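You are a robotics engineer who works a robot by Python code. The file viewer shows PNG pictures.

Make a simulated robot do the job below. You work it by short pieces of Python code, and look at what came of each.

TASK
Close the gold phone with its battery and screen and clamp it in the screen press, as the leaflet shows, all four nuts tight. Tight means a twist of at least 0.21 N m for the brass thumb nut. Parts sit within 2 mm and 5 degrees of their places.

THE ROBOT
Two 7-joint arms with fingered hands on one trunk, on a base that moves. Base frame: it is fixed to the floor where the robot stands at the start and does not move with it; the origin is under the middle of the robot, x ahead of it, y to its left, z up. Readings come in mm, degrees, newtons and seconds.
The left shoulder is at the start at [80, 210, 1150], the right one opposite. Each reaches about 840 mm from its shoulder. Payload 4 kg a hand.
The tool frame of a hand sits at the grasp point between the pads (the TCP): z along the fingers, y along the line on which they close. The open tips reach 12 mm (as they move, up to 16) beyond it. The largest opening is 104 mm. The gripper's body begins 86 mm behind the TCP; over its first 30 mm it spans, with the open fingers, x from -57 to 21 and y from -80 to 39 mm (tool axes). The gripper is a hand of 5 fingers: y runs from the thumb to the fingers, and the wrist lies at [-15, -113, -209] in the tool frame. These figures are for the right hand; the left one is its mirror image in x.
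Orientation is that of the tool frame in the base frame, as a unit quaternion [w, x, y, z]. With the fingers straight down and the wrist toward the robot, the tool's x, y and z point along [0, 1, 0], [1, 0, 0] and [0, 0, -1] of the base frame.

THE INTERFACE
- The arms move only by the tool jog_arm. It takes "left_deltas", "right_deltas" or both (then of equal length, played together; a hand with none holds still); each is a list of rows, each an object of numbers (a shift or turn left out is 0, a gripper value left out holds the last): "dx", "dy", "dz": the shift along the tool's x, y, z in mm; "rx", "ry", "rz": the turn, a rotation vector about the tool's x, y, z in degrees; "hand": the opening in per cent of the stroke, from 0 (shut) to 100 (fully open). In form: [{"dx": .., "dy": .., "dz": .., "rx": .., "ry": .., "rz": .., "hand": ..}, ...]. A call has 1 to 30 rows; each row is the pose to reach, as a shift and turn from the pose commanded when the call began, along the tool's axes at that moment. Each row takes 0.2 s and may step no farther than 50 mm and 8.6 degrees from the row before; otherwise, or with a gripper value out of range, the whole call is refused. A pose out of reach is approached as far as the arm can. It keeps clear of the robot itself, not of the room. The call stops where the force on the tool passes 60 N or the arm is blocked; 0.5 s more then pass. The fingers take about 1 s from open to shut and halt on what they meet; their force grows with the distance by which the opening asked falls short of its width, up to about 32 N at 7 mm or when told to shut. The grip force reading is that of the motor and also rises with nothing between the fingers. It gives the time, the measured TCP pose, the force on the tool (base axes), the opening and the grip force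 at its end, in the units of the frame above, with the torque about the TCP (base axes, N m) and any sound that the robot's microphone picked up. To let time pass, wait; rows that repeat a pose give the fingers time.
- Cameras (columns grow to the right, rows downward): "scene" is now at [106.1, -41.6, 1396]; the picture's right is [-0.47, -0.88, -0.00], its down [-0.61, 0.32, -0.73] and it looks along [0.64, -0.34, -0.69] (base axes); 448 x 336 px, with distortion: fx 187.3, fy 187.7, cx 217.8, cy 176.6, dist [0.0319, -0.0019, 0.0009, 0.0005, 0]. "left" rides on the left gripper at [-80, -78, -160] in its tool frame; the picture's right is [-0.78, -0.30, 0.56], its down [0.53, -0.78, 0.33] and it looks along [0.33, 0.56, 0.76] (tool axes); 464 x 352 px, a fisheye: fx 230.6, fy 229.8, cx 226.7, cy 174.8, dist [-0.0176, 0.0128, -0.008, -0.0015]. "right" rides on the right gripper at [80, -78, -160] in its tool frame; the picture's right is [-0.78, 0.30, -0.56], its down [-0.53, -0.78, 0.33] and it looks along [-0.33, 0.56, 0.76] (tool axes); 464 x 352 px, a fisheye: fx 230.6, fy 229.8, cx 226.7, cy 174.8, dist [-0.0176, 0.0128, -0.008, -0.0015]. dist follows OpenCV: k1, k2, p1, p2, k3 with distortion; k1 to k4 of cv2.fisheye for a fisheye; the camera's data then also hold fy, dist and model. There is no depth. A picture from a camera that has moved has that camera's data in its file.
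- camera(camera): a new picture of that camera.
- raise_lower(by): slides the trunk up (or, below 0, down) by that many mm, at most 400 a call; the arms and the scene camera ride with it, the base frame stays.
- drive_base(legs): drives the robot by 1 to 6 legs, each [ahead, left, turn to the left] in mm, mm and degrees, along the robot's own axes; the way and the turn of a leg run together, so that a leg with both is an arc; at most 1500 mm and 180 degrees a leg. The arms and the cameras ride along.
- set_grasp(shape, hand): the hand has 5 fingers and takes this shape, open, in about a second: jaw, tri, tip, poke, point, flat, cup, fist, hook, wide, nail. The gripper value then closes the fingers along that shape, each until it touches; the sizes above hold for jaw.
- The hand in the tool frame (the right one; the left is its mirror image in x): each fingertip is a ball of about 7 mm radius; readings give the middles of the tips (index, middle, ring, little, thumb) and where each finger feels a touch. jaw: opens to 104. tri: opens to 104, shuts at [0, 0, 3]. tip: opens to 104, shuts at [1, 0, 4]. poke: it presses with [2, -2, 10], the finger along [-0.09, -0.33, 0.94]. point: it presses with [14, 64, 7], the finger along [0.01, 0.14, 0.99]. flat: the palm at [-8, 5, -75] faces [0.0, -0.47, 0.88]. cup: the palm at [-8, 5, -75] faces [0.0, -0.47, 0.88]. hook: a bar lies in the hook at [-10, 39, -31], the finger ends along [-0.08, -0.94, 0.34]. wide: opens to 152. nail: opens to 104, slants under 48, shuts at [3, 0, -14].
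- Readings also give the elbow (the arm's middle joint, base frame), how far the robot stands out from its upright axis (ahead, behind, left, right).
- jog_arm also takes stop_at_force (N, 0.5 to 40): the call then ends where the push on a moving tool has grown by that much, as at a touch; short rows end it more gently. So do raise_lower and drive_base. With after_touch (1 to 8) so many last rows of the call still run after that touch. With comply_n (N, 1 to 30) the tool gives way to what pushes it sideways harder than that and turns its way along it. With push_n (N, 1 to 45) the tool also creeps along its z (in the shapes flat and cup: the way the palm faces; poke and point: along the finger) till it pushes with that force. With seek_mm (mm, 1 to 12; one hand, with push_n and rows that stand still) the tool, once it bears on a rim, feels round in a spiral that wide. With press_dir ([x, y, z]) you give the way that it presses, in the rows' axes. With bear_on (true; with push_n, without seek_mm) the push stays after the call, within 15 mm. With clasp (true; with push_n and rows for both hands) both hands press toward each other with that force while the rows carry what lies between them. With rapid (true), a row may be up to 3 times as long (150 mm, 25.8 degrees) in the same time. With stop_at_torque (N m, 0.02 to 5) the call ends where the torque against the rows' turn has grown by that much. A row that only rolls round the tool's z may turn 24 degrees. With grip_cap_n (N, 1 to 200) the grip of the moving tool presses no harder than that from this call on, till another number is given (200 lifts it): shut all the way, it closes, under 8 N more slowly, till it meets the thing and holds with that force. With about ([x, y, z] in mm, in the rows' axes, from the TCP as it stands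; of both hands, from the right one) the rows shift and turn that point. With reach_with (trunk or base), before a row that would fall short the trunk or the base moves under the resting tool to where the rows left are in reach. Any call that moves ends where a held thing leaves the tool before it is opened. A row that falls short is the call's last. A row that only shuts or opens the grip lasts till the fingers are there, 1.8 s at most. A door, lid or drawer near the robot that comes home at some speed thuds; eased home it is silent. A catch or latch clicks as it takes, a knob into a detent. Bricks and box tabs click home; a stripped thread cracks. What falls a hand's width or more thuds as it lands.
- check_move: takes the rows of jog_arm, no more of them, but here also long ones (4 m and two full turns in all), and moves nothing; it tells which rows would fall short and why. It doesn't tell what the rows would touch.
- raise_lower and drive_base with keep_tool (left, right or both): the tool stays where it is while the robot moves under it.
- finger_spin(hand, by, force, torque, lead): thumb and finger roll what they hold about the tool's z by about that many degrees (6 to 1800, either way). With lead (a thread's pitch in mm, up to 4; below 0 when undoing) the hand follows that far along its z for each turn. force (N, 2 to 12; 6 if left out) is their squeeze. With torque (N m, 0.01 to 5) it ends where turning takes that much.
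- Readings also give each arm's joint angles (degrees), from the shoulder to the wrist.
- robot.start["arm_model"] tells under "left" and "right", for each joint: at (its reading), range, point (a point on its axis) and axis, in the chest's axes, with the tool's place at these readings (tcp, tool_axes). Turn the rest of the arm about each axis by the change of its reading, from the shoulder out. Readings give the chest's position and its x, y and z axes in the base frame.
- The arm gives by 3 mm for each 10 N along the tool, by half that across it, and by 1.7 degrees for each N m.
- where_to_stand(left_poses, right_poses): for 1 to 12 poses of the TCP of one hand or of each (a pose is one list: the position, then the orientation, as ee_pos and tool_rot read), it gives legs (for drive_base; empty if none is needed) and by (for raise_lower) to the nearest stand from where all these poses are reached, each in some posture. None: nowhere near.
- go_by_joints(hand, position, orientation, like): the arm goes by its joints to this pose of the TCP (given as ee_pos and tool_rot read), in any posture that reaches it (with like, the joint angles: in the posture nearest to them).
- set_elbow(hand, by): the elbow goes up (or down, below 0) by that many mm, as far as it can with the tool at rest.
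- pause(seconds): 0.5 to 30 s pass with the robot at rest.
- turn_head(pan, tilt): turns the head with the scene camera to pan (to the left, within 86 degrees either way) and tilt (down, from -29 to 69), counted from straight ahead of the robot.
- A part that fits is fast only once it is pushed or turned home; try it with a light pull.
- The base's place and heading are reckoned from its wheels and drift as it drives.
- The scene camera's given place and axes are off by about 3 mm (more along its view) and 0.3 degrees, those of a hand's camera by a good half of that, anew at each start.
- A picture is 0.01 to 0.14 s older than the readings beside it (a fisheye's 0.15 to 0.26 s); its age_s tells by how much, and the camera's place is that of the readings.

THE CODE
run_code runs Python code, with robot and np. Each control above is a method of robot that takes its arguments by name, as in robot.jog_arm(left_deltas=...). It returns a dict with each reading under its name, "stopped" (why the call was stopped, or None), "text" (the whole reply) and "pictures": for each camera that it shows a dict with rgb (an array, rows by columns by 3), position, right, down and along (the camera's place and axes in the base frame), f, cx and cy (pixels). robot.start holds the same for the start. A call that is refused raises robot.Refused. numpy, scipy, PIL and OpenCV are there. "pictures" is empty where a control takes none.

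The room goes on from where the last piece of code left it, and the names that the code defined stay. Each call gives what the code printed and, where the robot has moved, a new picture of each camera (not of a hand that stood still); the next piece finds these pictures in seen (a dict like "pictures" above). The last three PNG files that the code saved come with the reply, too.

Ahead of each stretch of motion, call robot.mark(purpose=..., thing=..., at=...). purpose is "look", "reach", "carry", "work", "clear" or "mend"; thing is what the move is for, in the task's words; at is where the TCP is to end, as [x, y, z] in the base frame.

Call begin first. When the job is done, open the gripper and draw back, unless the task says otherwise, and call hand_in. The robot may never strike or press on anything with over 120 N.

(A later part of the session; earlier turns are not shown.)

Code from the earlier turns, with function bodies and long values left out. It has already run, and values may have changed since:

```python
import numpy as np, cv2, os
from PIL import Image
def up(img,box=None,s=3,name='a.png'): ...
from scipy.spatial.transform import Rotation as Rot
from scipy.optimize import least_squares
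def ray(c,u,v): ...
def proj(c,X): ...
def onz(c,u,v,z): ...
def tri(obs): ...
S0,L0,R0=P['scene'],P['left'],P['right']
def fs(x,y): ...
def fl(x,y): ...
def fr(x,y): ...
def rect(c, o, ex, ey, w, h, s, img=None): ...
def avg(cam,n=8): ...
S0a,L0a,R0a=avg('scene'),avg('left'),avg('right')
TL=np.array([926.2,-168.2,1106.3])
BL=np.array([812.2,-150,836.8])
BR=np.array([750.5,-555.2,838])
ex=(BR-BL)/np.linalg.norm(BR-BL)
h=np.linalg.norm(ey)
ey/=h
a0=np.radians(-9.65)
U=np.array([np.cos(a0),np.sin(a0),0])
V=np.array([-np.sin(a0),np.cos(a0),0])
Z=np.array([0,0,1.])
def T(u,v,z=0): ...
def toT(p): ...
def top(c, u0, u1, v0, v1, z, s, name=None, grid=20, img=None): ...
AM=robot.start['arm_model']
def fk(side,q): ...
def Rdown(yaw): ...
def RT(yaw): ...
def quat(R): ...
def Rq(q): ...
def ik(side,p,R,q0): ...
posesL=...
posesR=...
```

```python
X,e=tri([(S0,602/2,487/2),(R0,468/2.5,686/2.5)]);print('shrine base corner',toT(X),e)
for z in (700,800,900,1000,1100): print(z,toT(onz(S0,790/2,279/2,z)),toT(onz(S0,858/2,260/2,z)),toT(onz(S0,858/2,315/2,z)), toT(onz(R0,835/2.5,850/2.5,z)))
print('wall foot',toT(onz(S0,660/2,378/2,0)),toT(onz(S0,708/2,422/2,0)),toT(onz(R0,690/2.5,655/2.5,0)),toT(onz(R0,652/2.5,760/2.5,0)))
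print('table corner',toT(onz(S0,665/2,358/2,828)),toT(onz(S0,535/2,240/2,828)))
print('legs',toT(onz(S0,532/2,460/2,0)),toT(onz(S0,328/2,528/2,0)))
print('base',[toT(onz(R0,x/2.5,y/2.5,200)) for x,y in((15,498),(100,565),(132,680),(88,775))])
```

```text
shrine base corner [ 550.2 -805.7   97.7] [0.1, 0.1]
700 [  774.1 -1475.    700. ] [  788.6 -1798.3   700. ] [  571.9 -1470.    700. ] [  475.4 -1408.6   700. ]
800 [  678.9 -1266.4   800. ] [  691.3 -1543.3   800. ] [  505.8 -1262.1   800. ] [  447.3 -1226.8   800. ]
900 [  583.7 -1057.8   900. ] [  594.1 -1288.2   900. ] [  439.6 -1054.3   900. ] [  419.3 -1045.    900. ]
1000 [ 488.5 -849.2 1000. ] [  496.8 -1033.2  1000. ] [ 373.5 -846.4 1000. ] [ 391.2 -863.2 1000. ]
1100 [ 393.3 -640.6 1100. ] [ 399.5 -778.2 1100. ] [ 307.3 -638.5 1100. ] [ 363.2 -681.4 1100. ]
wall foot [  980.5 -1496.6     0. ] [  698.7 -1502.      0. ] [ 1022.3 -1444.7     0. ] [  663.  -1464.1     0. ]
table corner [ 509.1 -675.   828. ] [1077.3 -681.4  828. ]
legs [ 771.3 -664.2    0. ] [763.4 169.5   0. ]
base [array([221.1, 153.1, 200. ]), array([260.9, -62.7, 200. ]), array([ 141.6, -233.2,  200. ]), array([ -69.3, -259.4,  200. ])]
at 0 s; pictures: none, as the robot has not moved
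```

```python
VIEWS=[]
def snap(tag,cams=('left','right','scene'),n=4):
    out={}
    for cam in cams:
        ims=[]
        for i in range(n):
            r=robot.camera(camera=cam); c=r['pictures'][cam]; ims.append(c['rgb'].astype(np.float32))
        c=dict(c); c['rgb']=np.clip(np.mean(ims,0)+.5,0,255).astype(np.uint8); c['cam']=cam; c['tag']=tag
        c['read']={k:v for k,v in r.items() if k not in('pictures','text')}
        VIEWS.append(c); out[cam]=c
    return out
v_start=snap('start')
print(v_start['left']['read'])
robot.mark(purpose='reach',thing='blue mould',at=[round(float(x)) for x in T(605,-70,900)])
r=robot.raise_lower(by=90); print(r['text'])
v_up=snap('up')
d=T(165,-262)[:2]-np.array([-1.9,2.5]); th=np.radians(-9.65+0.2); h=np.radians(-0.2)+th/2
leg=np.array([[np.cos(h),np.sin(h)],[-np.sin(h),np.cos(h)]])@d
r=robot.drive_base(legs=[[float(leg[0]),float(leg[1]),float(np.degrees(th))]]); print(r['text'])
v1=snap('stand')
```

```text
{'stopped': None, 'taken': ''}
time_s: 1.7
left_ee_pos: [609.0, -65.4, 1173.6]
left_tool_rot: [-0.001, 0.707, 0.707, 0.0]
left_force: [-0.3, 0.1, 0.8]
left_wrist_torque: [0.02, -0.02, 0.01]
left_finger_gap: 103.3
left_grasp_force: 0.0
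left_shape: jaw
left_fingertips: [[-6.0, 57.8, 3.0], [11.2, 58.4, 3.8], [27.7, 59.9, -0.6], [42.3, 57.3, -19.5], [-0.7, -58.8, 2.1]]
left_joint angles: [-30.3, 77.9, -3.5, 57.4, -15.6, -102.5, 24.2]
left_elbow: [330.4, 63.1, 1158.2]
right_ee_pos: [328.2, -451.3, 1226.1]
right_tool_rot: [-0.002, 0.707, 0.707, 0.0]
right_force: [0.0, 0.8, 0.6]
right_wrist_torque: [0.01, -0.03, -0.01]
right_finger_gap: 103.7
right_grasp_force: 0.0
right_shape: jaw
right_fingertips: [[5.9, 57.7, 3.4], [-10.4, 59.8, 4.0], [-27.7, 59.4, -0.2], [-43.2, 56.8, -18.4], [-0.5, -58.7, 1.2]]
right_joint angles: [89.1, 80.1, -28.3, 102.0, 86.2, -115.3, 4.1]
right_elbow: [75.9, -503.5, 1173.1]
trunk travel left (down, up): [-615.0, 225.0]
robot x, y, heading: [-1.9, 2.5, -0.2]
stands out: [684.0, 270.0, 296.0, 560.0]
chest position: [2.9, -2.5, 1240.3]
chest axes: [[1.0, 0.0, -0.0024], [0.0, 1.0, 0.0019], [0.0024, -0.0019, 1.0]]
head pan, tilt: [-28.1, 43.3]
time_s: 4.5
left_ee_pos: [713.1, -457.8, 1175.4]
left_tool_rot: [-0.001, 0.763, 0.646, 0.0]
left_force: [1.0, 0.1, 0.2]
left_wrist_torque: [0.0, -0.02, -0.01]
left_finger_gap: 103.3
left_grasp_force: 0.1
left_shape: jaw
left_fingertips: [[-6.0, 57.8, 3.0], [11.2, 58.4, 3.8], [27.7, 59.9, -0.6], [42.3, 57.3, -19.5], [-0.7, -58.8, 2.1]]
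left_joint angles: [-30.4, 77.9, -3.5, 57.4, -15.6, -102.6, 24.1]
left_elbow: [462.9, -283.5, 1158.4]
right_ee_pos: [373.7, -793.2, 1226.5]
right_tool_rot: [-0.002, 0.763, 0.646, 0.0]
right_force: [-0.2, -0.5, -0.8]
right_wrist_torque: [0.01, 0.02, 0.02]
right_finger_gap: 103.7
right_grasp_force: 0.0
right_shape: jaw
right_fingertips: [[5.9, 57.7, 3.4], [-10.4, 59.8, 4.0], [-27.7, 59.4, -0.2], [-43.2, 56.8, -18.4], [-0.5, -58.7, 1.2]]
right_joint angles: [89.1, 80.2, -28.2, 101.9, 86.3, -115.4, 4.1]
right_elbow: [115.6, -800.2, 1171.1]
trunk travel left (down, up): [-616.0, 224.0]
robot x, y, heading: [123.6, -289.4, -9.7]
stands out: [684.0, 270.0, 296.0, 561.0]
chest position: [127.5, -296.8, 1240.7]
chest axes: [[0.9863, -0.1651, -0.0025], [0.1651, 0.9863, 0.0022], [0.0021, -0.0026, 1.0]]
head pan, tilt: [-28.1, 43.3]
at 4 s; pictures: scene, right, left
```

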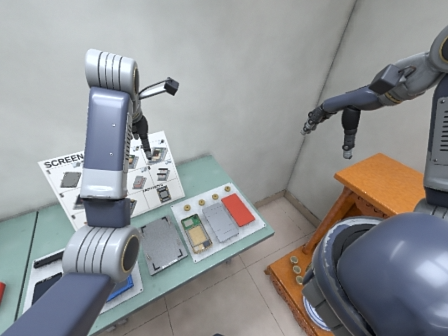

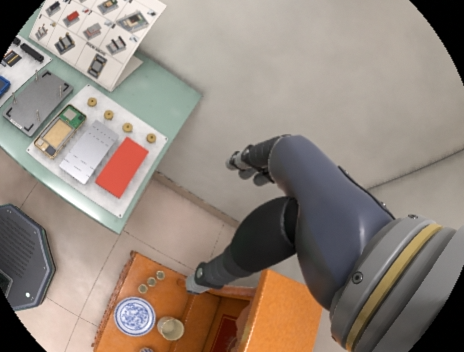

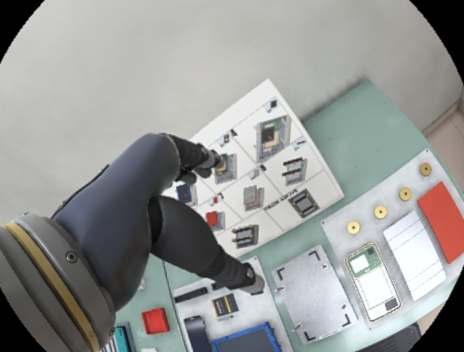

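```python
c=avg('left',12)
up(c['rgb'],(200,75,345,230),8,'s.png')
top(c,520,840,-680,-180,845,3,'l.png',20)
top(v1['right'],520,840,-680,-180,845,3,'r.png',20)
```

```text
at 4 s; pictures: s.png, l.png, r.png
```

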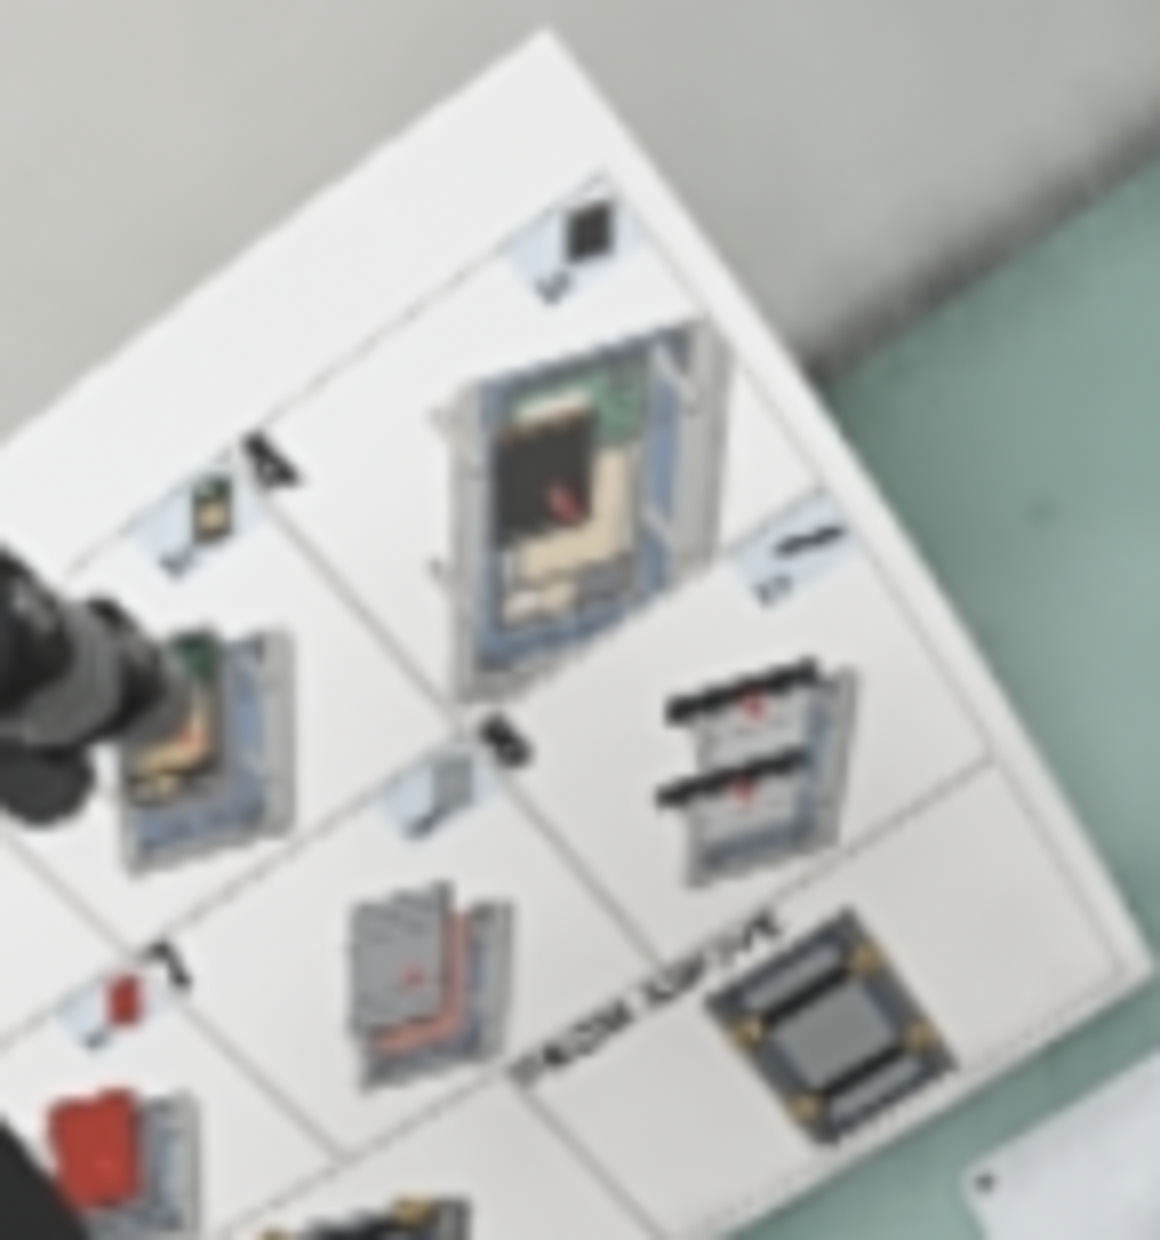

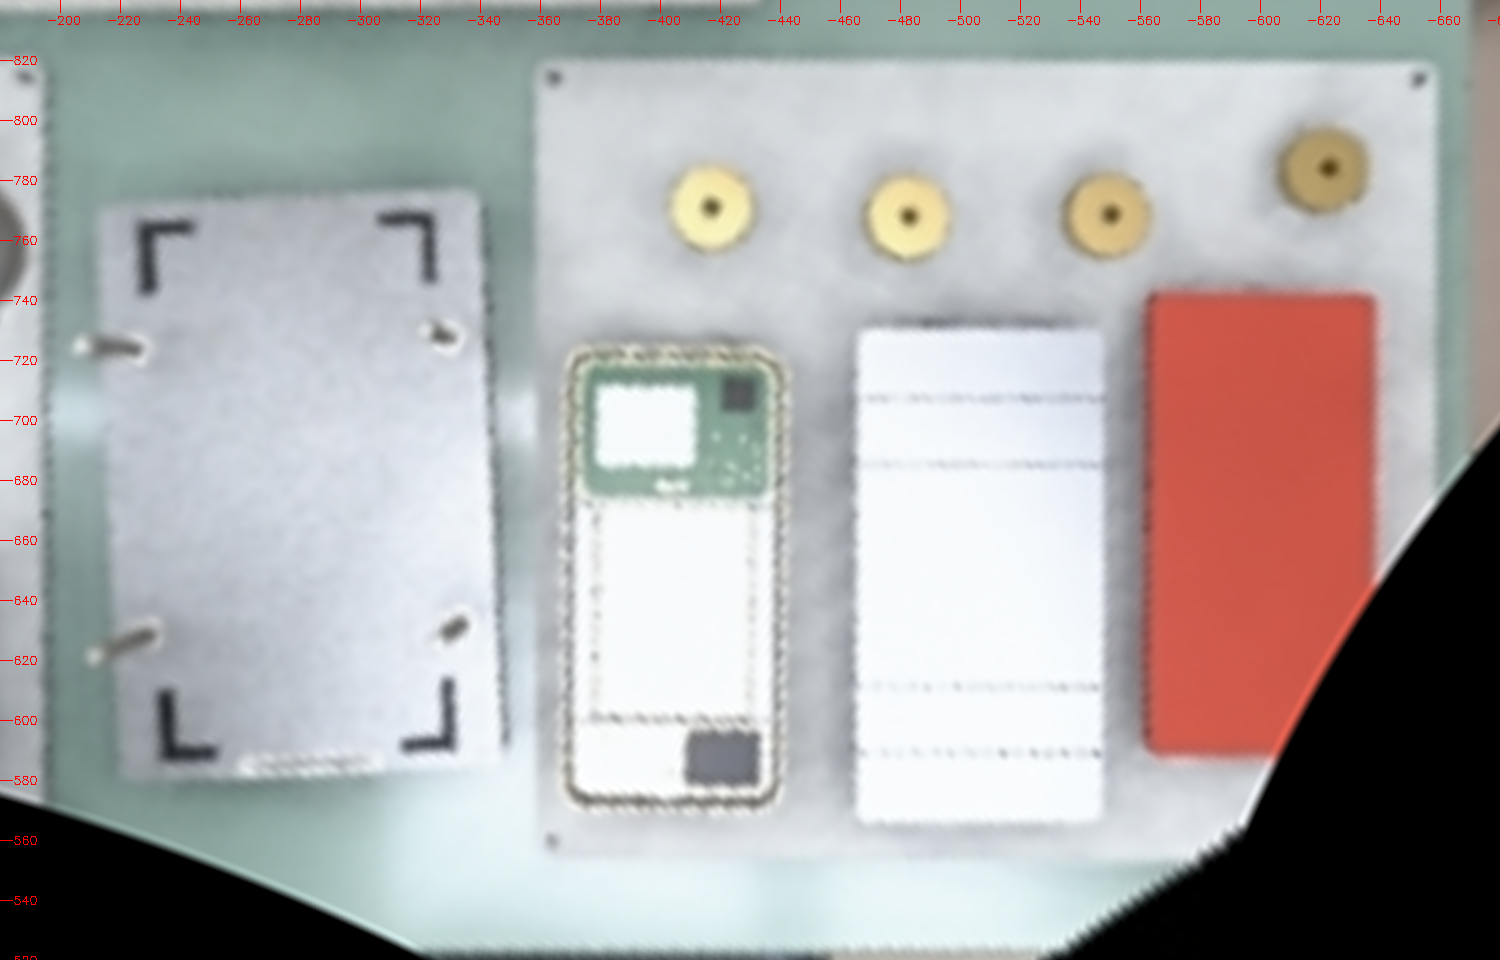

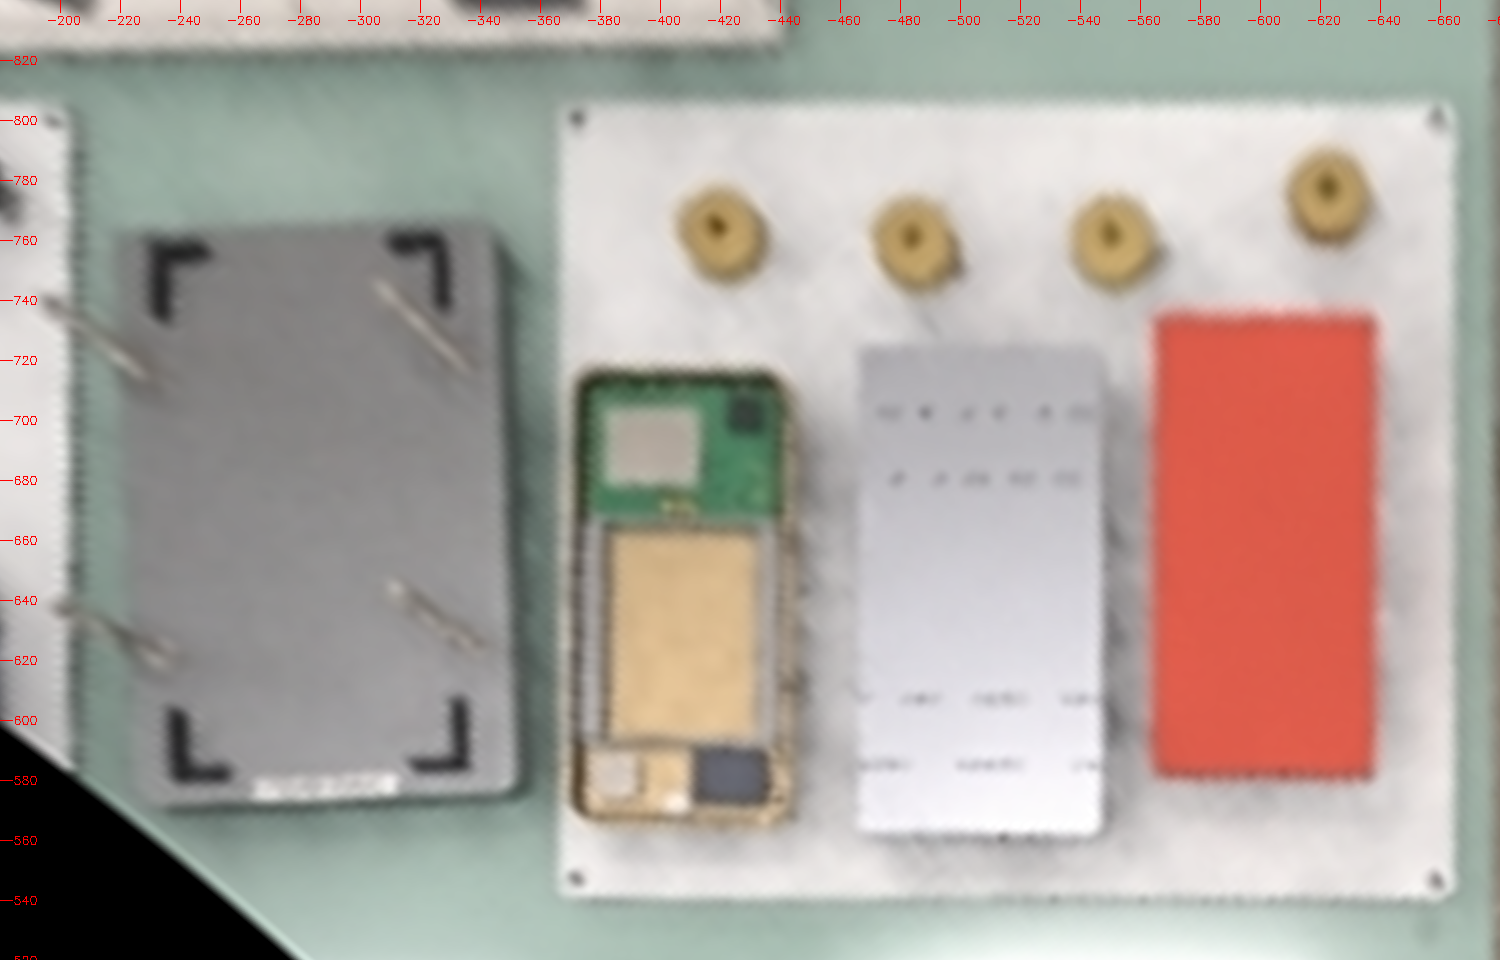

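```python
from scipy.spatial.transform import Slerp
LAST=r
def upd(r):
    global LAST
    if 'left_ee_pos' in r: LAST=r
    return r
def pose(side,r=None):
    r=r or LAST
    return np.array(r[side+'_ee_pos'],float),Rq(r[side+'_tool_rot'])
def yawT(R): y=R[:,1]; return np.degrees(np.arctan2(y@V,y@U))
def tilt(R): z=R[:,2]; return np.degrees(np.array([z@U,z@V]))
def show(r=None,sides=('left','right')):
    r=r or LAST
    print('t',r['time_s'],'stopped',r['stopped'],{k:v for k,v in r.items() if 'sound' in k or 'heard' in k})
    for s in sides:
        p,R=pose(s,r); F=np.array(r[s+'_force'])
        print(' ',s,'T',toT(p),'yaw %.2f'%yawT(R),'tilt',np.round(tilt(R),2).tolist(),'F',toT(F),'M',r[s+'_wrist_torque'],'gap',r[s+'_finger_gap'],'grip',r[s+'_grasp_force'],'q',r[s+'_joint angles'])
def path(p0,R0,way,n=None,vmax=40,wmax=7,ease=True):
    # way: list of (p,R); rounded polyline with ease in/out; returns poses
    ps=[p0]+[np.asarray(w[0],float) for w in way]; Rs=[R0]+[w[1] for w in way]
    seg=[max(np.linalg.norm(ps[i+1]-ps[i])/vmax,np.degrees(Rot.from_matrix(Rs[i+1]@Rs[i].T).magnitude())/wmax,1e-3) for i in range(len(way))]
    cum=np.r_[0,np.cumsum(seg)]; L=cum[-1]
    need=int(np.ceil(L*1.0+(2 if ease and L>1.5 else 1 if ease else 0)))
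    n=max(n or 0,need,1)
    w=np.ones(n)
    if ease and n>=4: w[0]=.35;w[-1]=.3;w[1]=.8;w[-2]=.7
    elif ease and n>=2: w[-1]=.5
    s=np.cumsum(w)/w.sum()*L; s[-1]=L
    sl=Slerp(cum,Rot.from_matrix(np.array(Rs)))
    pp=np.stack([np.interp(s,cum,np.array(ps)[:,k]) for k in range(3)],1)
    return [(pp[i],sl(min(s[i],L)).as_matrix()) for i in range(n)]
def rows_of(p0,R0,poses,hand=None):
    out=[]
    for i,(p,R) in enumerate(poses):
        d=R0.T@(p-p0); w=np.degrees(Rot.from_matrix(R0.T@R).as_rotvec())
        row=dict(dx=float(d[0]),dy=float(d[1]),dz=float(d[2]),rx=float(w[0]),ry=float(w[1]),rz=float(w[2]))
        if hand is not None:
            hv=hand[i] if isinstance(hand,(list,np.ndarray)) else hand
            if hv is not None: row['hand']=float(hv)
        out.append(row)
    return out
CMD={}
def base_pose(side): return CMD.get(side) or pose(side)
def go(left=None,right=None,hl=None,hr=None,vmax=40,wmax=7,n=None,check=False,ease=True,hold=0,quiet=False,**kw):
    ways={s:w for s,w in (('left',left),('right',right)) if w is not None}
    N=max([len(path(*base_pose(s),w,n,vmax,wmax,ease)) for s,w in ways.items()])
    args={}
    for s,w in ways.items():
        p0,R0=base_pose(s); ps=path(p0,R0,w,N,vmax,wmax,ease); ps+= [ps[-1]]*hold
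        args[s+'_deltas']=rows_of(p0,R0,ps,hl if s=='left' else hr)
    if check: return robot.check_move(**args)['text']
    r=upd(robot.jog_arm(**args,**kw))
    for s,w in ways.items():
        if r['stopped'] or any(k in kw for k in('push_n','comply_n')): CMD.pop(s,None)
        else: CMD[s]=(np.asarray(w[-1][0],float),w[-1][1])
    if not quiet: show(r,tuple(ways))
    return r
def mark(purpose,thing,p): robot.mark(purpose=purpose,thing=thing,at=[round(float(x),1) for x in p])
WL=[(T(700,-180,1090),RT(2)),(T(615,-82,960),RT(4))]
WR=[(T(560,-600,1130),RT(35)),(T(660,-470,990),RT(75))]
print(go(left=WL,right=WR,check=True))
```

```text
every row is in reach
left fingertips at the last pose, as now bent (base frame): [[649.0, -195.0, 957.0], [652.0, -178.0, 956.0], [654.0, -161.0, 960.0], [653.0, -146.0, 979.0], [533.0, -177.0, 958.0]]
right fingertips at the last pose, as now bent (base frame): [[590.0, -517.0, 987.0], [606.0, -523.0, 986.0], [621.0, -530.0, 990.0], [634.0, -538.0, 1009.0], [546.0, -626.0, 988.0]]
at 4 s; pictures: scene
```

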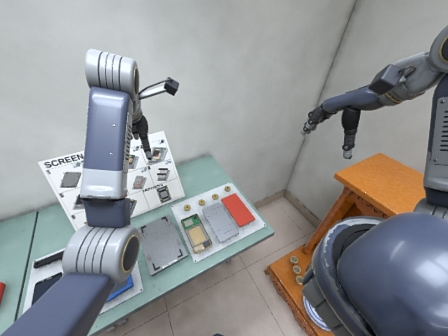

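```python
mark('reach','blue mould',T(615,-82,950))
upd(robot.turn_head(pan=0,tilt=52))
go(left=[(T(680,-170,1040),RT(2))],right=[(T(600,-560,1080),RT(40))])
v2=snap('mid')
go(left=[(T(615,-82,940),RT(4))],right=[(T(665,-470,975),RT(75))])
v3=snap('hover')
up(v2['left']['rgb'],None,2.5,'l.png');up(v2['right']['rgb'],None,2.5,'r.png')
```

```text
t 8.6 stopped None {}
  left T [ 680.7 -169.8 1039. ] yaw 2.11 tilt [-0.07, -0.09] F [ 0.2  0.5 -0.2] M [-0.01, -0.02, 0.04] gap 103.3 grip 0.1 q [-18.0, 38.6, 0.2, 106.5, -12.5, -109.2, 11.8]
  right T [ 599.6 -558.  1079.5] yaw 40.16 tilt [0.0, 0.0] F [ 0.1 -0.8 -0.1] M [0.0, 0.0, 0.01] gap 103.5 grip 0.1 q [73.8, 63.8, -54.8, 108.6, 83.0, -93.8, -15.8]
t 11.3 stopped None {}
  left T [614.  -80.5 939.5] yaw 3.81 tilt [-0.16, -0.02] F [-0.1 -0.7  0.7] M [0.02, 0.02, 0.0] gap 103.3 grip 0.1 q [-9.4, 9.5, 6.5, 120.5, -4.8, -92.9, 4.4]
  right T [ 664.  -468.5  975.6] yaw 74.94 tilt [0.11, -0.01] F [-0.9 -0.3 -0.7] M [-0.03, 0.01, -0.02] gap 103.5 grip 0.0 q [53.2, 58.1, -64.3, 86.1, 84.1, -86.7, -51.5]
at 11 s; pictures: scene, right, left, l.png, r.png
```

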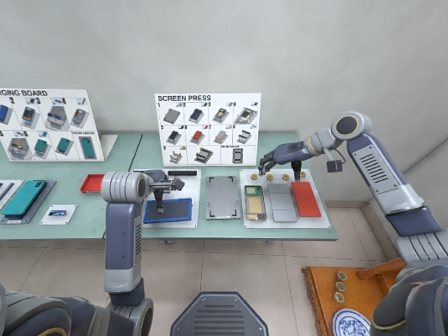

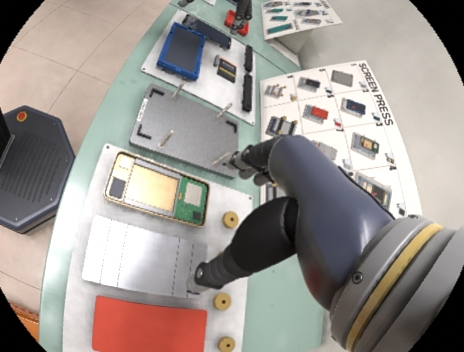

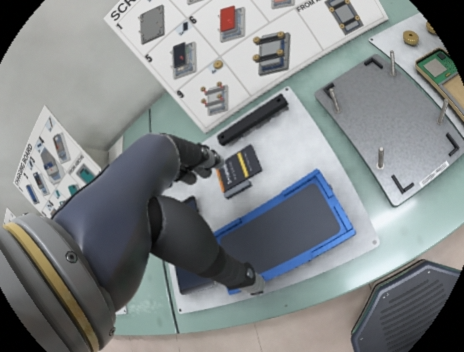

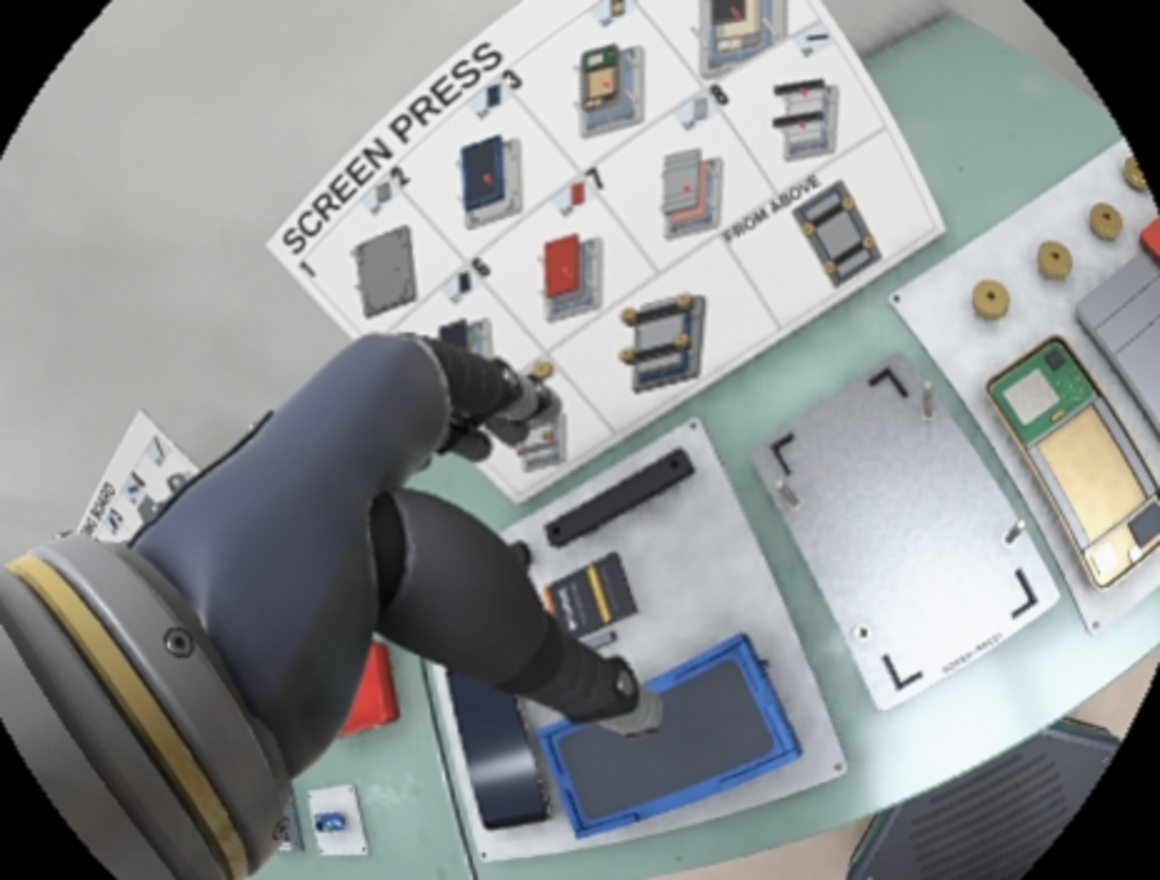

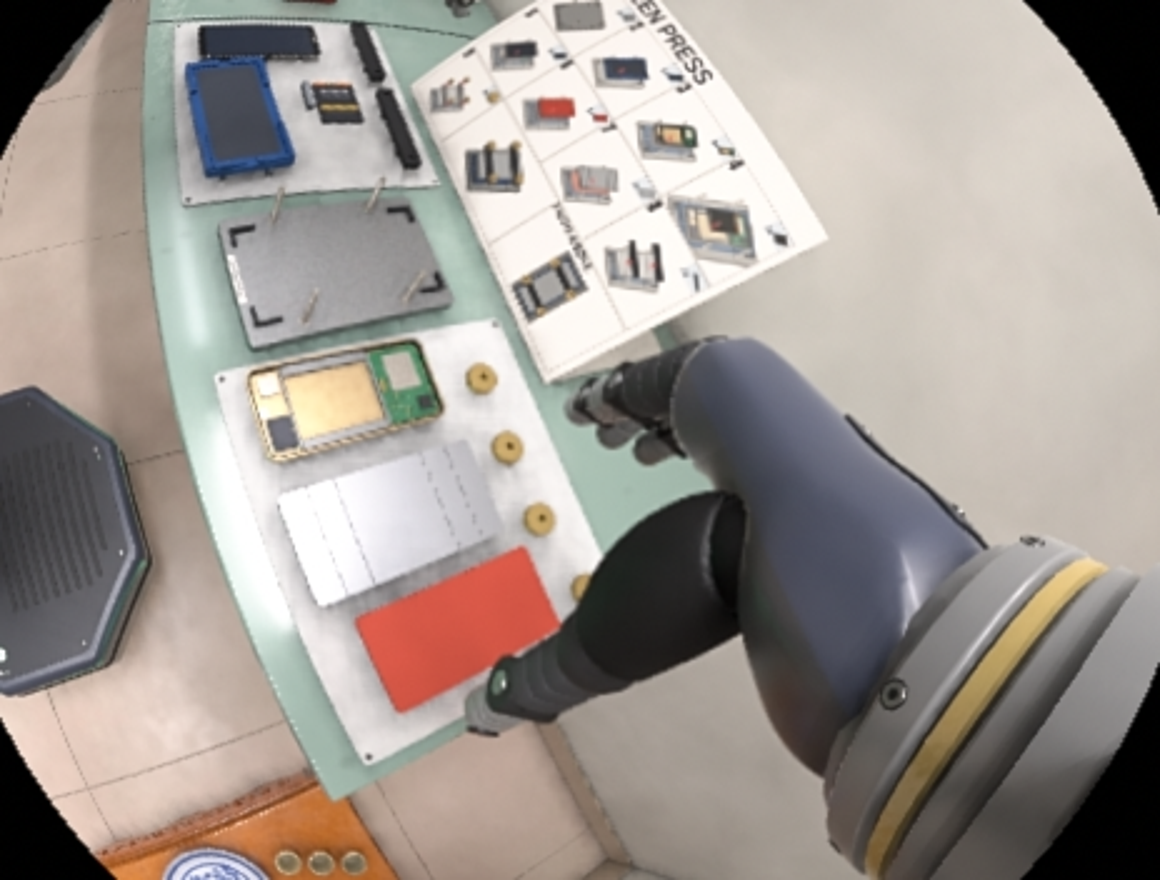

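```python
from scipy import ndimage as ndi
PTS={'aNL':T(557,105,829),'aNR':T(557,-183,829),'aFR':T(811,-183,829),'aFL':T(811,105,829),
 'bNL':T(557,-364,829),'bFL':T(811,-364,829),'bFR':T(811,-653,829),'bNR':T(557,-653,829),
 'n1':T(770,-417,843),'n2':T(767,-483,843),'n3':T(768,-550,843),'n4':T(783,-622,843)}
def gray(c): return c['rgb'].astype(np.float32)@np.array([.3,.59,.11],np.float32)
def blob(c,uv,rad=5,sig=1.1):
    g=gray(c); x0,y0=int(round(uv[0])),int(round(uv[1])); m=rad+7
    if x0<m or y0<m or x0>=g.shape[1]-m or y0>=g.shape[0]-m: return None
    w=g[y0-m:y0+m+1,x0-m:x0+m+1]
    w=cv2.resize(w,None,fx=8,fy=8,interpolation=cv2.INTER_CUBIC)
    s=sig*8
    xx=ndi.gaussian_filter(w,s,order=(0,2));yy=ndi.gaussian_filter(w,s,order=(2,0));xy=ndi.gaussian_filter(w,s,order=(1,1))
    lam=((xx+yy)/2-np.sqrt(((xx-yy)/2)**2+xy**2))*s*s
    Y,X=np.mgrid[:w.shape[0],:w.shape[1]]; X=(X+.5)/8-.5+x0-m;Y=(Y+.5)/8-.5+y0-m
    lam[np.hypot(X-uv[0],Y-uv[1])>rad]=-1
    i=np.unravel_index(np.argmax(lam),lam.shape)
    return np.array([X[i],Y[i]]),float(lam[i])
def crop(c,uv,h=8,s=6,marks=()):
    M=np.array([[1/s,0,uv[0]-h+.5/s],[0,1/s,uv[1]-h+.5/s]])
    im=cv2.warpAffine(c['rgb'],M,(2*h*s,2*h*s),flags=cv2.INTER_CUBIC|cv2.WARP_INVERSE_MAP)
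    for m,col in marks:
        x,y=(m[0]-uv[0]+h)*s-.5,(m[1]-uv[1]+h)*s-.5
        cv2.circle(im,(int(round(x)),int(round(y))),2,col,-1)
    return im
OBS={}
rowsim=[]
for vi,c in enumerate(VIEWS):
    row=[]
    for k,X in PTS.items():
        Xp=X+(T(-7,11) if c['tag'] in('start','up') else 0)
        uv=proj(c,Xp); b=blob(c,uv,4)
        if b is None: row.append(np.zeros((80,80,3),np.uint8)); continue
        OBS[(vi,k)]=b
        im=crop(c,uv,8,5,[(b[0],(255,0,0))]); cv2.putText(im,'%d %s %.0f'%(vi,k,b[1]),(0,9),0,.33,(0,0,255),1); row.append(im)
    rowsim.append(np.hstack(row))
Image.fromarray(np.vstack(rowsim)).save('s.png')
print([(i,c['tag'],c['cam']) for i,c in enumerate(VIEWS)])
```

```text
[(0, 'start', 'left'), (1, 'start', 'right'), (2, 'start', 'scene'), (3, 'up', 'left'), (4, 'up', 'right'), (5, 'up', 'scene'), (6, 'stand', 'left'), (7, 'stand', 'right'), (8, 'stand', 'scene'), (9, 'mid', 'left'), (10, 'mid', 'right'), (11, 'mid', 'scene'), (12, 'hover', 'left'), (13, 'hover', 'right'), (14, 'hover', 'scene')]
at 11 s; pictures: s.png
```

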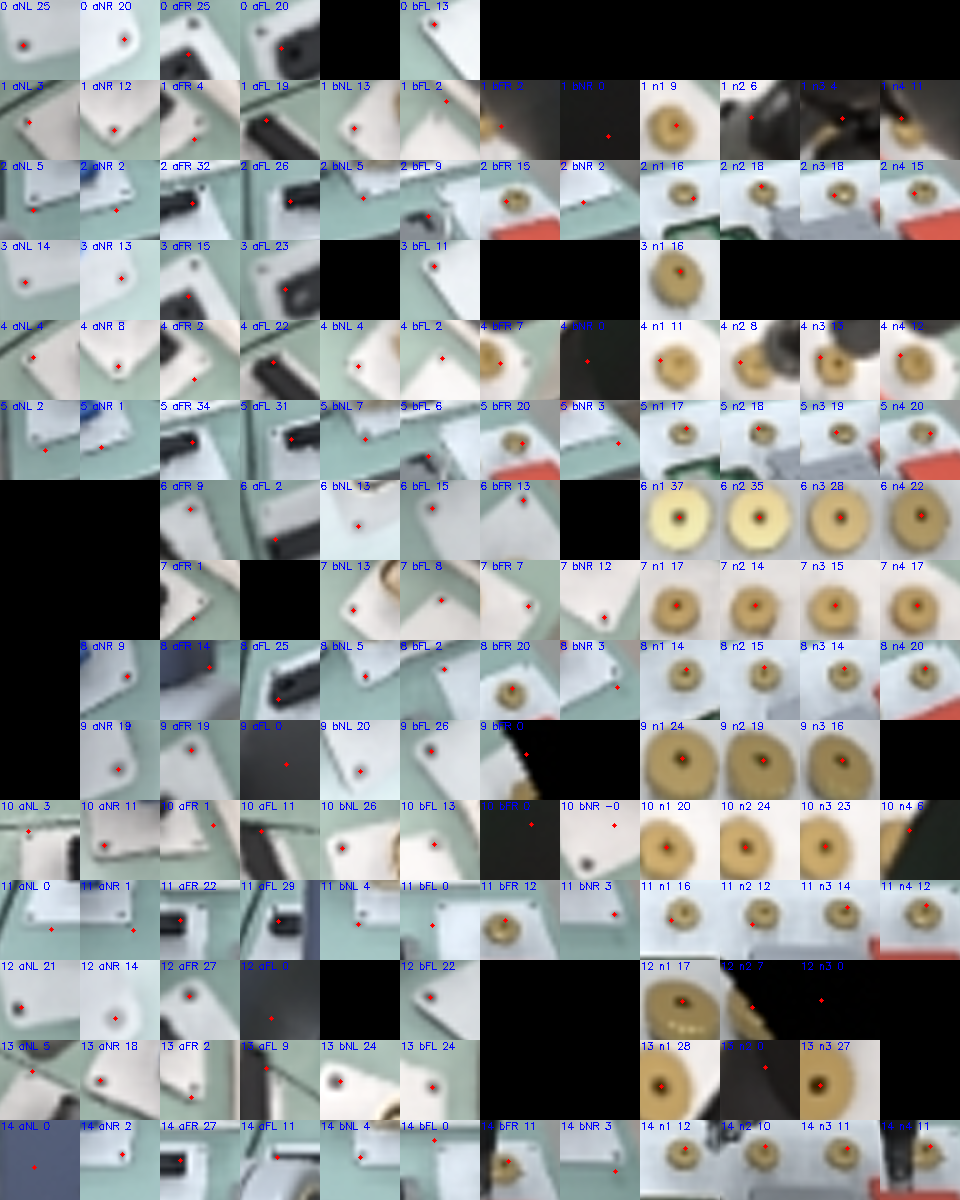

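```python
good={0:'aNL aNR bFL',1:'aNR bNL n1',3:'aNL aNR bFL n1',4:'aNR bNL',6:'aFR bNL bFL bFR n1 n2 n3 n4',7:'bNL bFL bFR bNR n1 n2 n3 n4',9:'aNR aFR bNL bFL n1 n2 n3',10:'aNR bNL bFL n1 n2 n3',12:'aNR aFR bFL n1',13:'aNR bNL bFL n1 n3'}
GO={(v,k):OBS[(v,k)][0] for v,s in good.items() for k in s.split()}
def camR(c): 
    M=np.array([c['right'],c['down'],c['along']]).T
    u,_,vt=np.linalg.svd(M); return u@vt
CAL={'left':np.zeros(6),'right':np.zeros(6)}; PRE=np.zeros(3); VN={}
def corr(c,cal=None,vn=None,pre=None):
    cal=CAL.get(c['cam'],np.zeros(6)) if cal is None else cal
    R=camR(c); p=np.array(c['position'],float)
    p=p+R@cal[:3]; R=R@Rot.from_rotvec(np.radians(cal[3:6])).as_matrix()
    if vn is not None:
        p=p+vn[:3]; R=Rot.from_rotvec(np.radians(vn[3:])).as_matrix()@R
    if c['tag'] in('start','up'):
        pre=PRE if pre is None else pre
        Rz=Rot.from_euler('z',pre[2],degrees=True).as_matrix(); p=Rz@p+np.array([pre[0],pre[1],0]); R=Rz@R
    d=dict(c); d['position']=p; d['right'],d['down'],d['along']=R.T; return d
def BA(GO,sp=.4,sr=.08,verbose=True):
    global CAL,PRE,VN
    ks=sorted({k for v,k in GO}); vs=sorted({v for v,k in GO})
    by={v:[k for (vv,k) in GO if vv==v] for v in vs}
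    def un(x):
        cal={'left':x[:6],'right':x[6:12]}; pre=x[12:15]
        vn={v:x[15+6*i:21+6*i] for i,v in enumerate(vs)}; o=15+6*len(vs)
        return cal,pre,vn,{k:x[o+3*i:o+3*i+3] for i,k in enumerate(ks)}
    def f(x):
        cal,pre,vn,pt=un(x); res=[]
        for v in vs:
            c=corr(VIEWS[v],cal[VIEWS[v]['cam']],vn[v],pre)
            res.append(((proj(c,np.array([pt[k] for k in by[v]]))-np.array([GO[(v,k)] for k in by[v]]))/.2).ravel())
        for s in cal: res+= [cal[s][:3]/1.8,cal[s][3:]/.2]
        for v in vs: res+=[vn[v][:3]/sp,vn[v][3:]/sr]
        zs=np.array([pt[k][2] for k in ks if k[0] in 'ab' and len(k)==3]); res.append((zs-zs.mean())/.2)
        return np.concatenate(res)
    x0=np.r_[CAL['left'],CAL['right'],PRE,np.concatenate([VN.get(v,np.zeros(6)) for v in vs]),np.concatenate([PTS[k] for k in ks])]
    s=least_squares(f,x0,loss='soft_l1',f_scale=2,x_scale='jac')
    CAL,PRE,VN,pt=un(s.x); PTS.update(pt)
    cov=np.linalg.pinv(s.jac.T@s.jac); sd=un(np.sqrt(np.diag(cov)))
    if verbose:
        n=2*len(GO); print('rms px',np.sqrt(np.mean(s.fun[:n]**2))*.2,'n',len(GO))
        for k in CAL: print(k,np.round(CAL[k],2).tolist(),np.round(sd[0][k],2).tolist())
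        print('pre',PRE)
        for v in vs: print(v,VIEWS[v]['cam'],VIEWS[v]['tag'],np.round(VN[v],2).tolist())
        for k in ks: print(k,toT(pt[k]),sd[3][k])
def CV(v): return corr(VIEWS[v],None,VN.get(v))
BA(GO)
```

```text
rms px 0.10075913435959519 n 50
left [2.01, 0.76, 1.37, -0.08, 0.05, -0.1] [1.26, 1.15, 1.37, 0.1, 0.13, 0.11]
right [1.93, -0.2, -1.74, -0.06, 0.26, -0.06] [1.29, 1.13, 1.31, 0.12, 0.12, 0.11]
pre [ 3.  -6.  -0.1]
0 left start [0.19, -0.04, -0.34, 0.04, -0.01, 0.0]
1 right start [0.04, -0.1, 0.11, -0.02, -0.04, -0.05]
3 left up [-0.13, 0.02, 0.16, -0.0, 0.03, 0.03]
4 right up [-0.1, 0.13, -0.07, 0.04, 0.06, 0.04]
6 left stand [-0.1, -0.1, -0.24, -0.04, 0.03, -0.04]
7 right stand [0.0, 0.03, 0.06, 0.03, -0.0, -0.01]
9 left mid [0.11, 0.21, 0.11, 0.02, -0.01, 0.0]
10 right mid [0.08, -0.07, 0.26, -0.03, -0.08, -0.01]
12 left hover [-0.09, -0.09, 0.17, -0.03, -0.02, 0.02]
13 right hover [0.0, 0.03, -0.26, -0.03, -0.01, 0.03]
aFR [ 816.5 -181.8  824.8] [1.3 1.2 1.7]
aNL [553.  115.7 824.7] [1.6 1.5 1.7]
aNR [ 553.1 -181.7  824.8] [1.  1.  1.7]
bFL [ 816.5 -364.8  824.7] [1.2 1.1 1.7]
bFR [ 816.3 -663.3  824.7] [1.3 1.3 1.7]
bNL [ 553.3 -364.3  824.8] [0.8 0.9 1.7]
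bNR [ 552.4 -662.5  824.7] [1.1 1.1 1.7]
n1 [ 770.1 -419.1  839.4] [1.1 1.  1.8]
n2 [ 766.8 -485.2  839.6] [1.1 1.  1.8]
n3 [ 767.9 -552.9  839.4] [1.2 1.1 1.8]
n4 [ 783.2 -625.9  840. ] [1.3 1.2 2.2]
at 11 s; pictures: none, as the robot has not moved
```

```python
PTS['aFL']=T(816.5,116,824.7)
def redetect(vs,keys=None,rad=1.5,thr=6,sig=1.1):
    rowsim=[]
    for vi in vs:
        c=CV(vi); row=[]
        for k in (keys or PTS):
            uv=proj(c,PTS[k]); b=blob(c,uv,rad+.5,sig)
            ok=b is not None and b[1]>thr and np.linalg.norm(b[0]-uv)<rad and gray(c)[int(uv[1])-3:int(uv[1])+4,int(uv[0])-3:int(uv[0])+4].max()>110
            if ok: GO[(vi,k)]=b[0]
            if b is None: row.append(np.zeros((80,80,3),np.uint8)); continue
            im=crop(c,uv,8,5,[(b[0],(0,255,0) if ok else (255,0,0))]); cv2.putText(im,'%d %s %.0f'%(vi,k,b[1]),(0,9),0,.33,(0,0,255),1); row.append(im)
        rowsim.append(np.hstack(row))
    return np.vstack(rowsim)
HV=[i for i,c in enumerate(VIEWS) if c['cam']!='scene']
im=redetect(HV,thr=8); Image.fromarray(im).save('s.png')
BA(GO)
up(VIEWS[12]['rgb'],(205,130,385,310),7,'l.png')
up(VIEWS[13]['rgb'],(90,10,270,230),6,'r.png')
```

```text
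Traceback (most recent call last):
  File "code13", line 16, in <module>
    im=redetect(HV,thr=8); Image.fromarray(im).save('s.png')
  File "code13", line 8, in redetect
    uv=proj(c,PTS[k]); b=blob(c,uv,rad+.5,sig)
                         ~~~~^^^^^^^^^^^^^^^^^
  File "code11", line 10, in blob
    w=g[y0-m:y0+m+1,x0-m:x0+m+1]
      ~^^^^^^^^^^^^^^^^^^^^^^^^^
TypeError: slice indices must be integers or None or have an __index__ method
at 11 s; pictures: none, as the robot has not moved
```

```python
def blob(c,uv,rad=5,sig=1.1):
    g=gray(c); x0,y0=int(round(uv[0])),int(round(uv[1])); m=int(np.ceil(rad+4*sig+1))
    if x0<m or y0<m or x0>=g.shape[1]-m or y0>=g.shape[0]-m: return None
    w=g[y0-m:y0+m+1,x0-m:x0+m+1]
    w=cv2.resize(w,None,fx=8,fy=8,interpolation=cv2.INTER_CUBIC)
    s=sig*8
    xx=ndi.gaussian_filter(w,s,order=(0,2));yy=ndi.gaussian_filter(w,s,order=(2,0));xy=ndi.gaussian_filter(w,s,order=(1,1))
    lam=((xx+yy)/2-np.sqrt(((xx-yy)/2)**2+xy**2))*s*s
    Y,X=np.mgrid[:w.shape[0],:w.shape[1]]; X=(X+.5)/8-.5+x0-m;Y=(Y+.5)/8-.5+y0-m
    lam[np.hypot(X-uv[0],Y-uv[1])>rad]=-1
    i=np.unravel_index(np.argmax(lam),lam.shape)
    return np.array([X[i],Y[i]]),float(lam[i])
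im=redetect(HV,thr=8); Image.fromarray(im).save('s.png')
BA(GO)
up(VIEWS[12]['rgb'],(205,130,385,310),7,'l.png')
up(VIEWS[13]['rgb'],(90,10,270,230),6,'r.png')
```

```text
rms px 0.13060999723610814 n 58
left [2.13, 0.26, 1.47, -0.13, 0.05, -0.05] [1.26, 1.11, 1.33, 0.1, 0.11, 0.11]
right [3.3, -0.44, -0.86, -0.12, 0.1, -0.05] [1.32, 1.11, 1.24, 0.12, 0.11, 0.1]
pre [ 4.1 -4.9 -0.2]
0 left start [0.18, -0.02, -0.38, 0.05, -0.0, 0.01]
1 right start [-0.03, -0.07, 0.16, -0.03, -0.04, -0.02]
3 left up [-0.11, 0.02, 0.17, -0.01, 0.02, 0.04]
4 right up [-0.03, 0.07, -0.21, 0.08, 0.12, -0.02]
6 left stand [-0.11, -0.12, -0.27, -0.05, 0.04, -0.05]
7 right stand [0.0, -0.02, 0.11, 0.0, -0.02, 0.02]
9 left mid [0.15, 0.07, 0.2, 0.06, -0.01, -0.02]
10 right mid [0.0, -0.02, 0.2, -0.01, -0.08, -0.01]
12 left hover [-0.11, 0.01, 0.13, -0.04, -0.02, 0.03]
13 right hover [0.07, 0.07, -0.15, -0.03, -0.0, 0.02]
aFL [817.5 116.9 824.5] [1.7 1.7 1.7]
aFR [ 816.6 -181.9  824.6] [1.2 1.2 1.7]
aNL [554.3 116.  824.5] [1.4 1.5 1.7]
aNR [ 553.4 -181.7  824.6] [0.9 1.  1.7]
bFL [ 816.5 -364.8  824.5] [1.1 1.1 1.7]
bFR [ 816.2 -663.4  824.5] [1.3 1.3 1.7]
bNL [ 553.1 -364.4  824.5] [0.8 0.8 1.7]
bNR [ 552.6 -663.   824.5] [1.  1.  1.7]
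n1 [ 770.2 -419.1  839.2] [1.1 1.  1.7]
n2 [ 766.8 -485.2  839.2] [1.1 1.  1.8]
n3 [ 767.8 -552.8  839. ] [1.1 1.  1.8]
n4 [ 782.9 -626.   840.5] [1.2 1.2 1.9]
at 11 s; pictures: s.png, l.png, r.png
```

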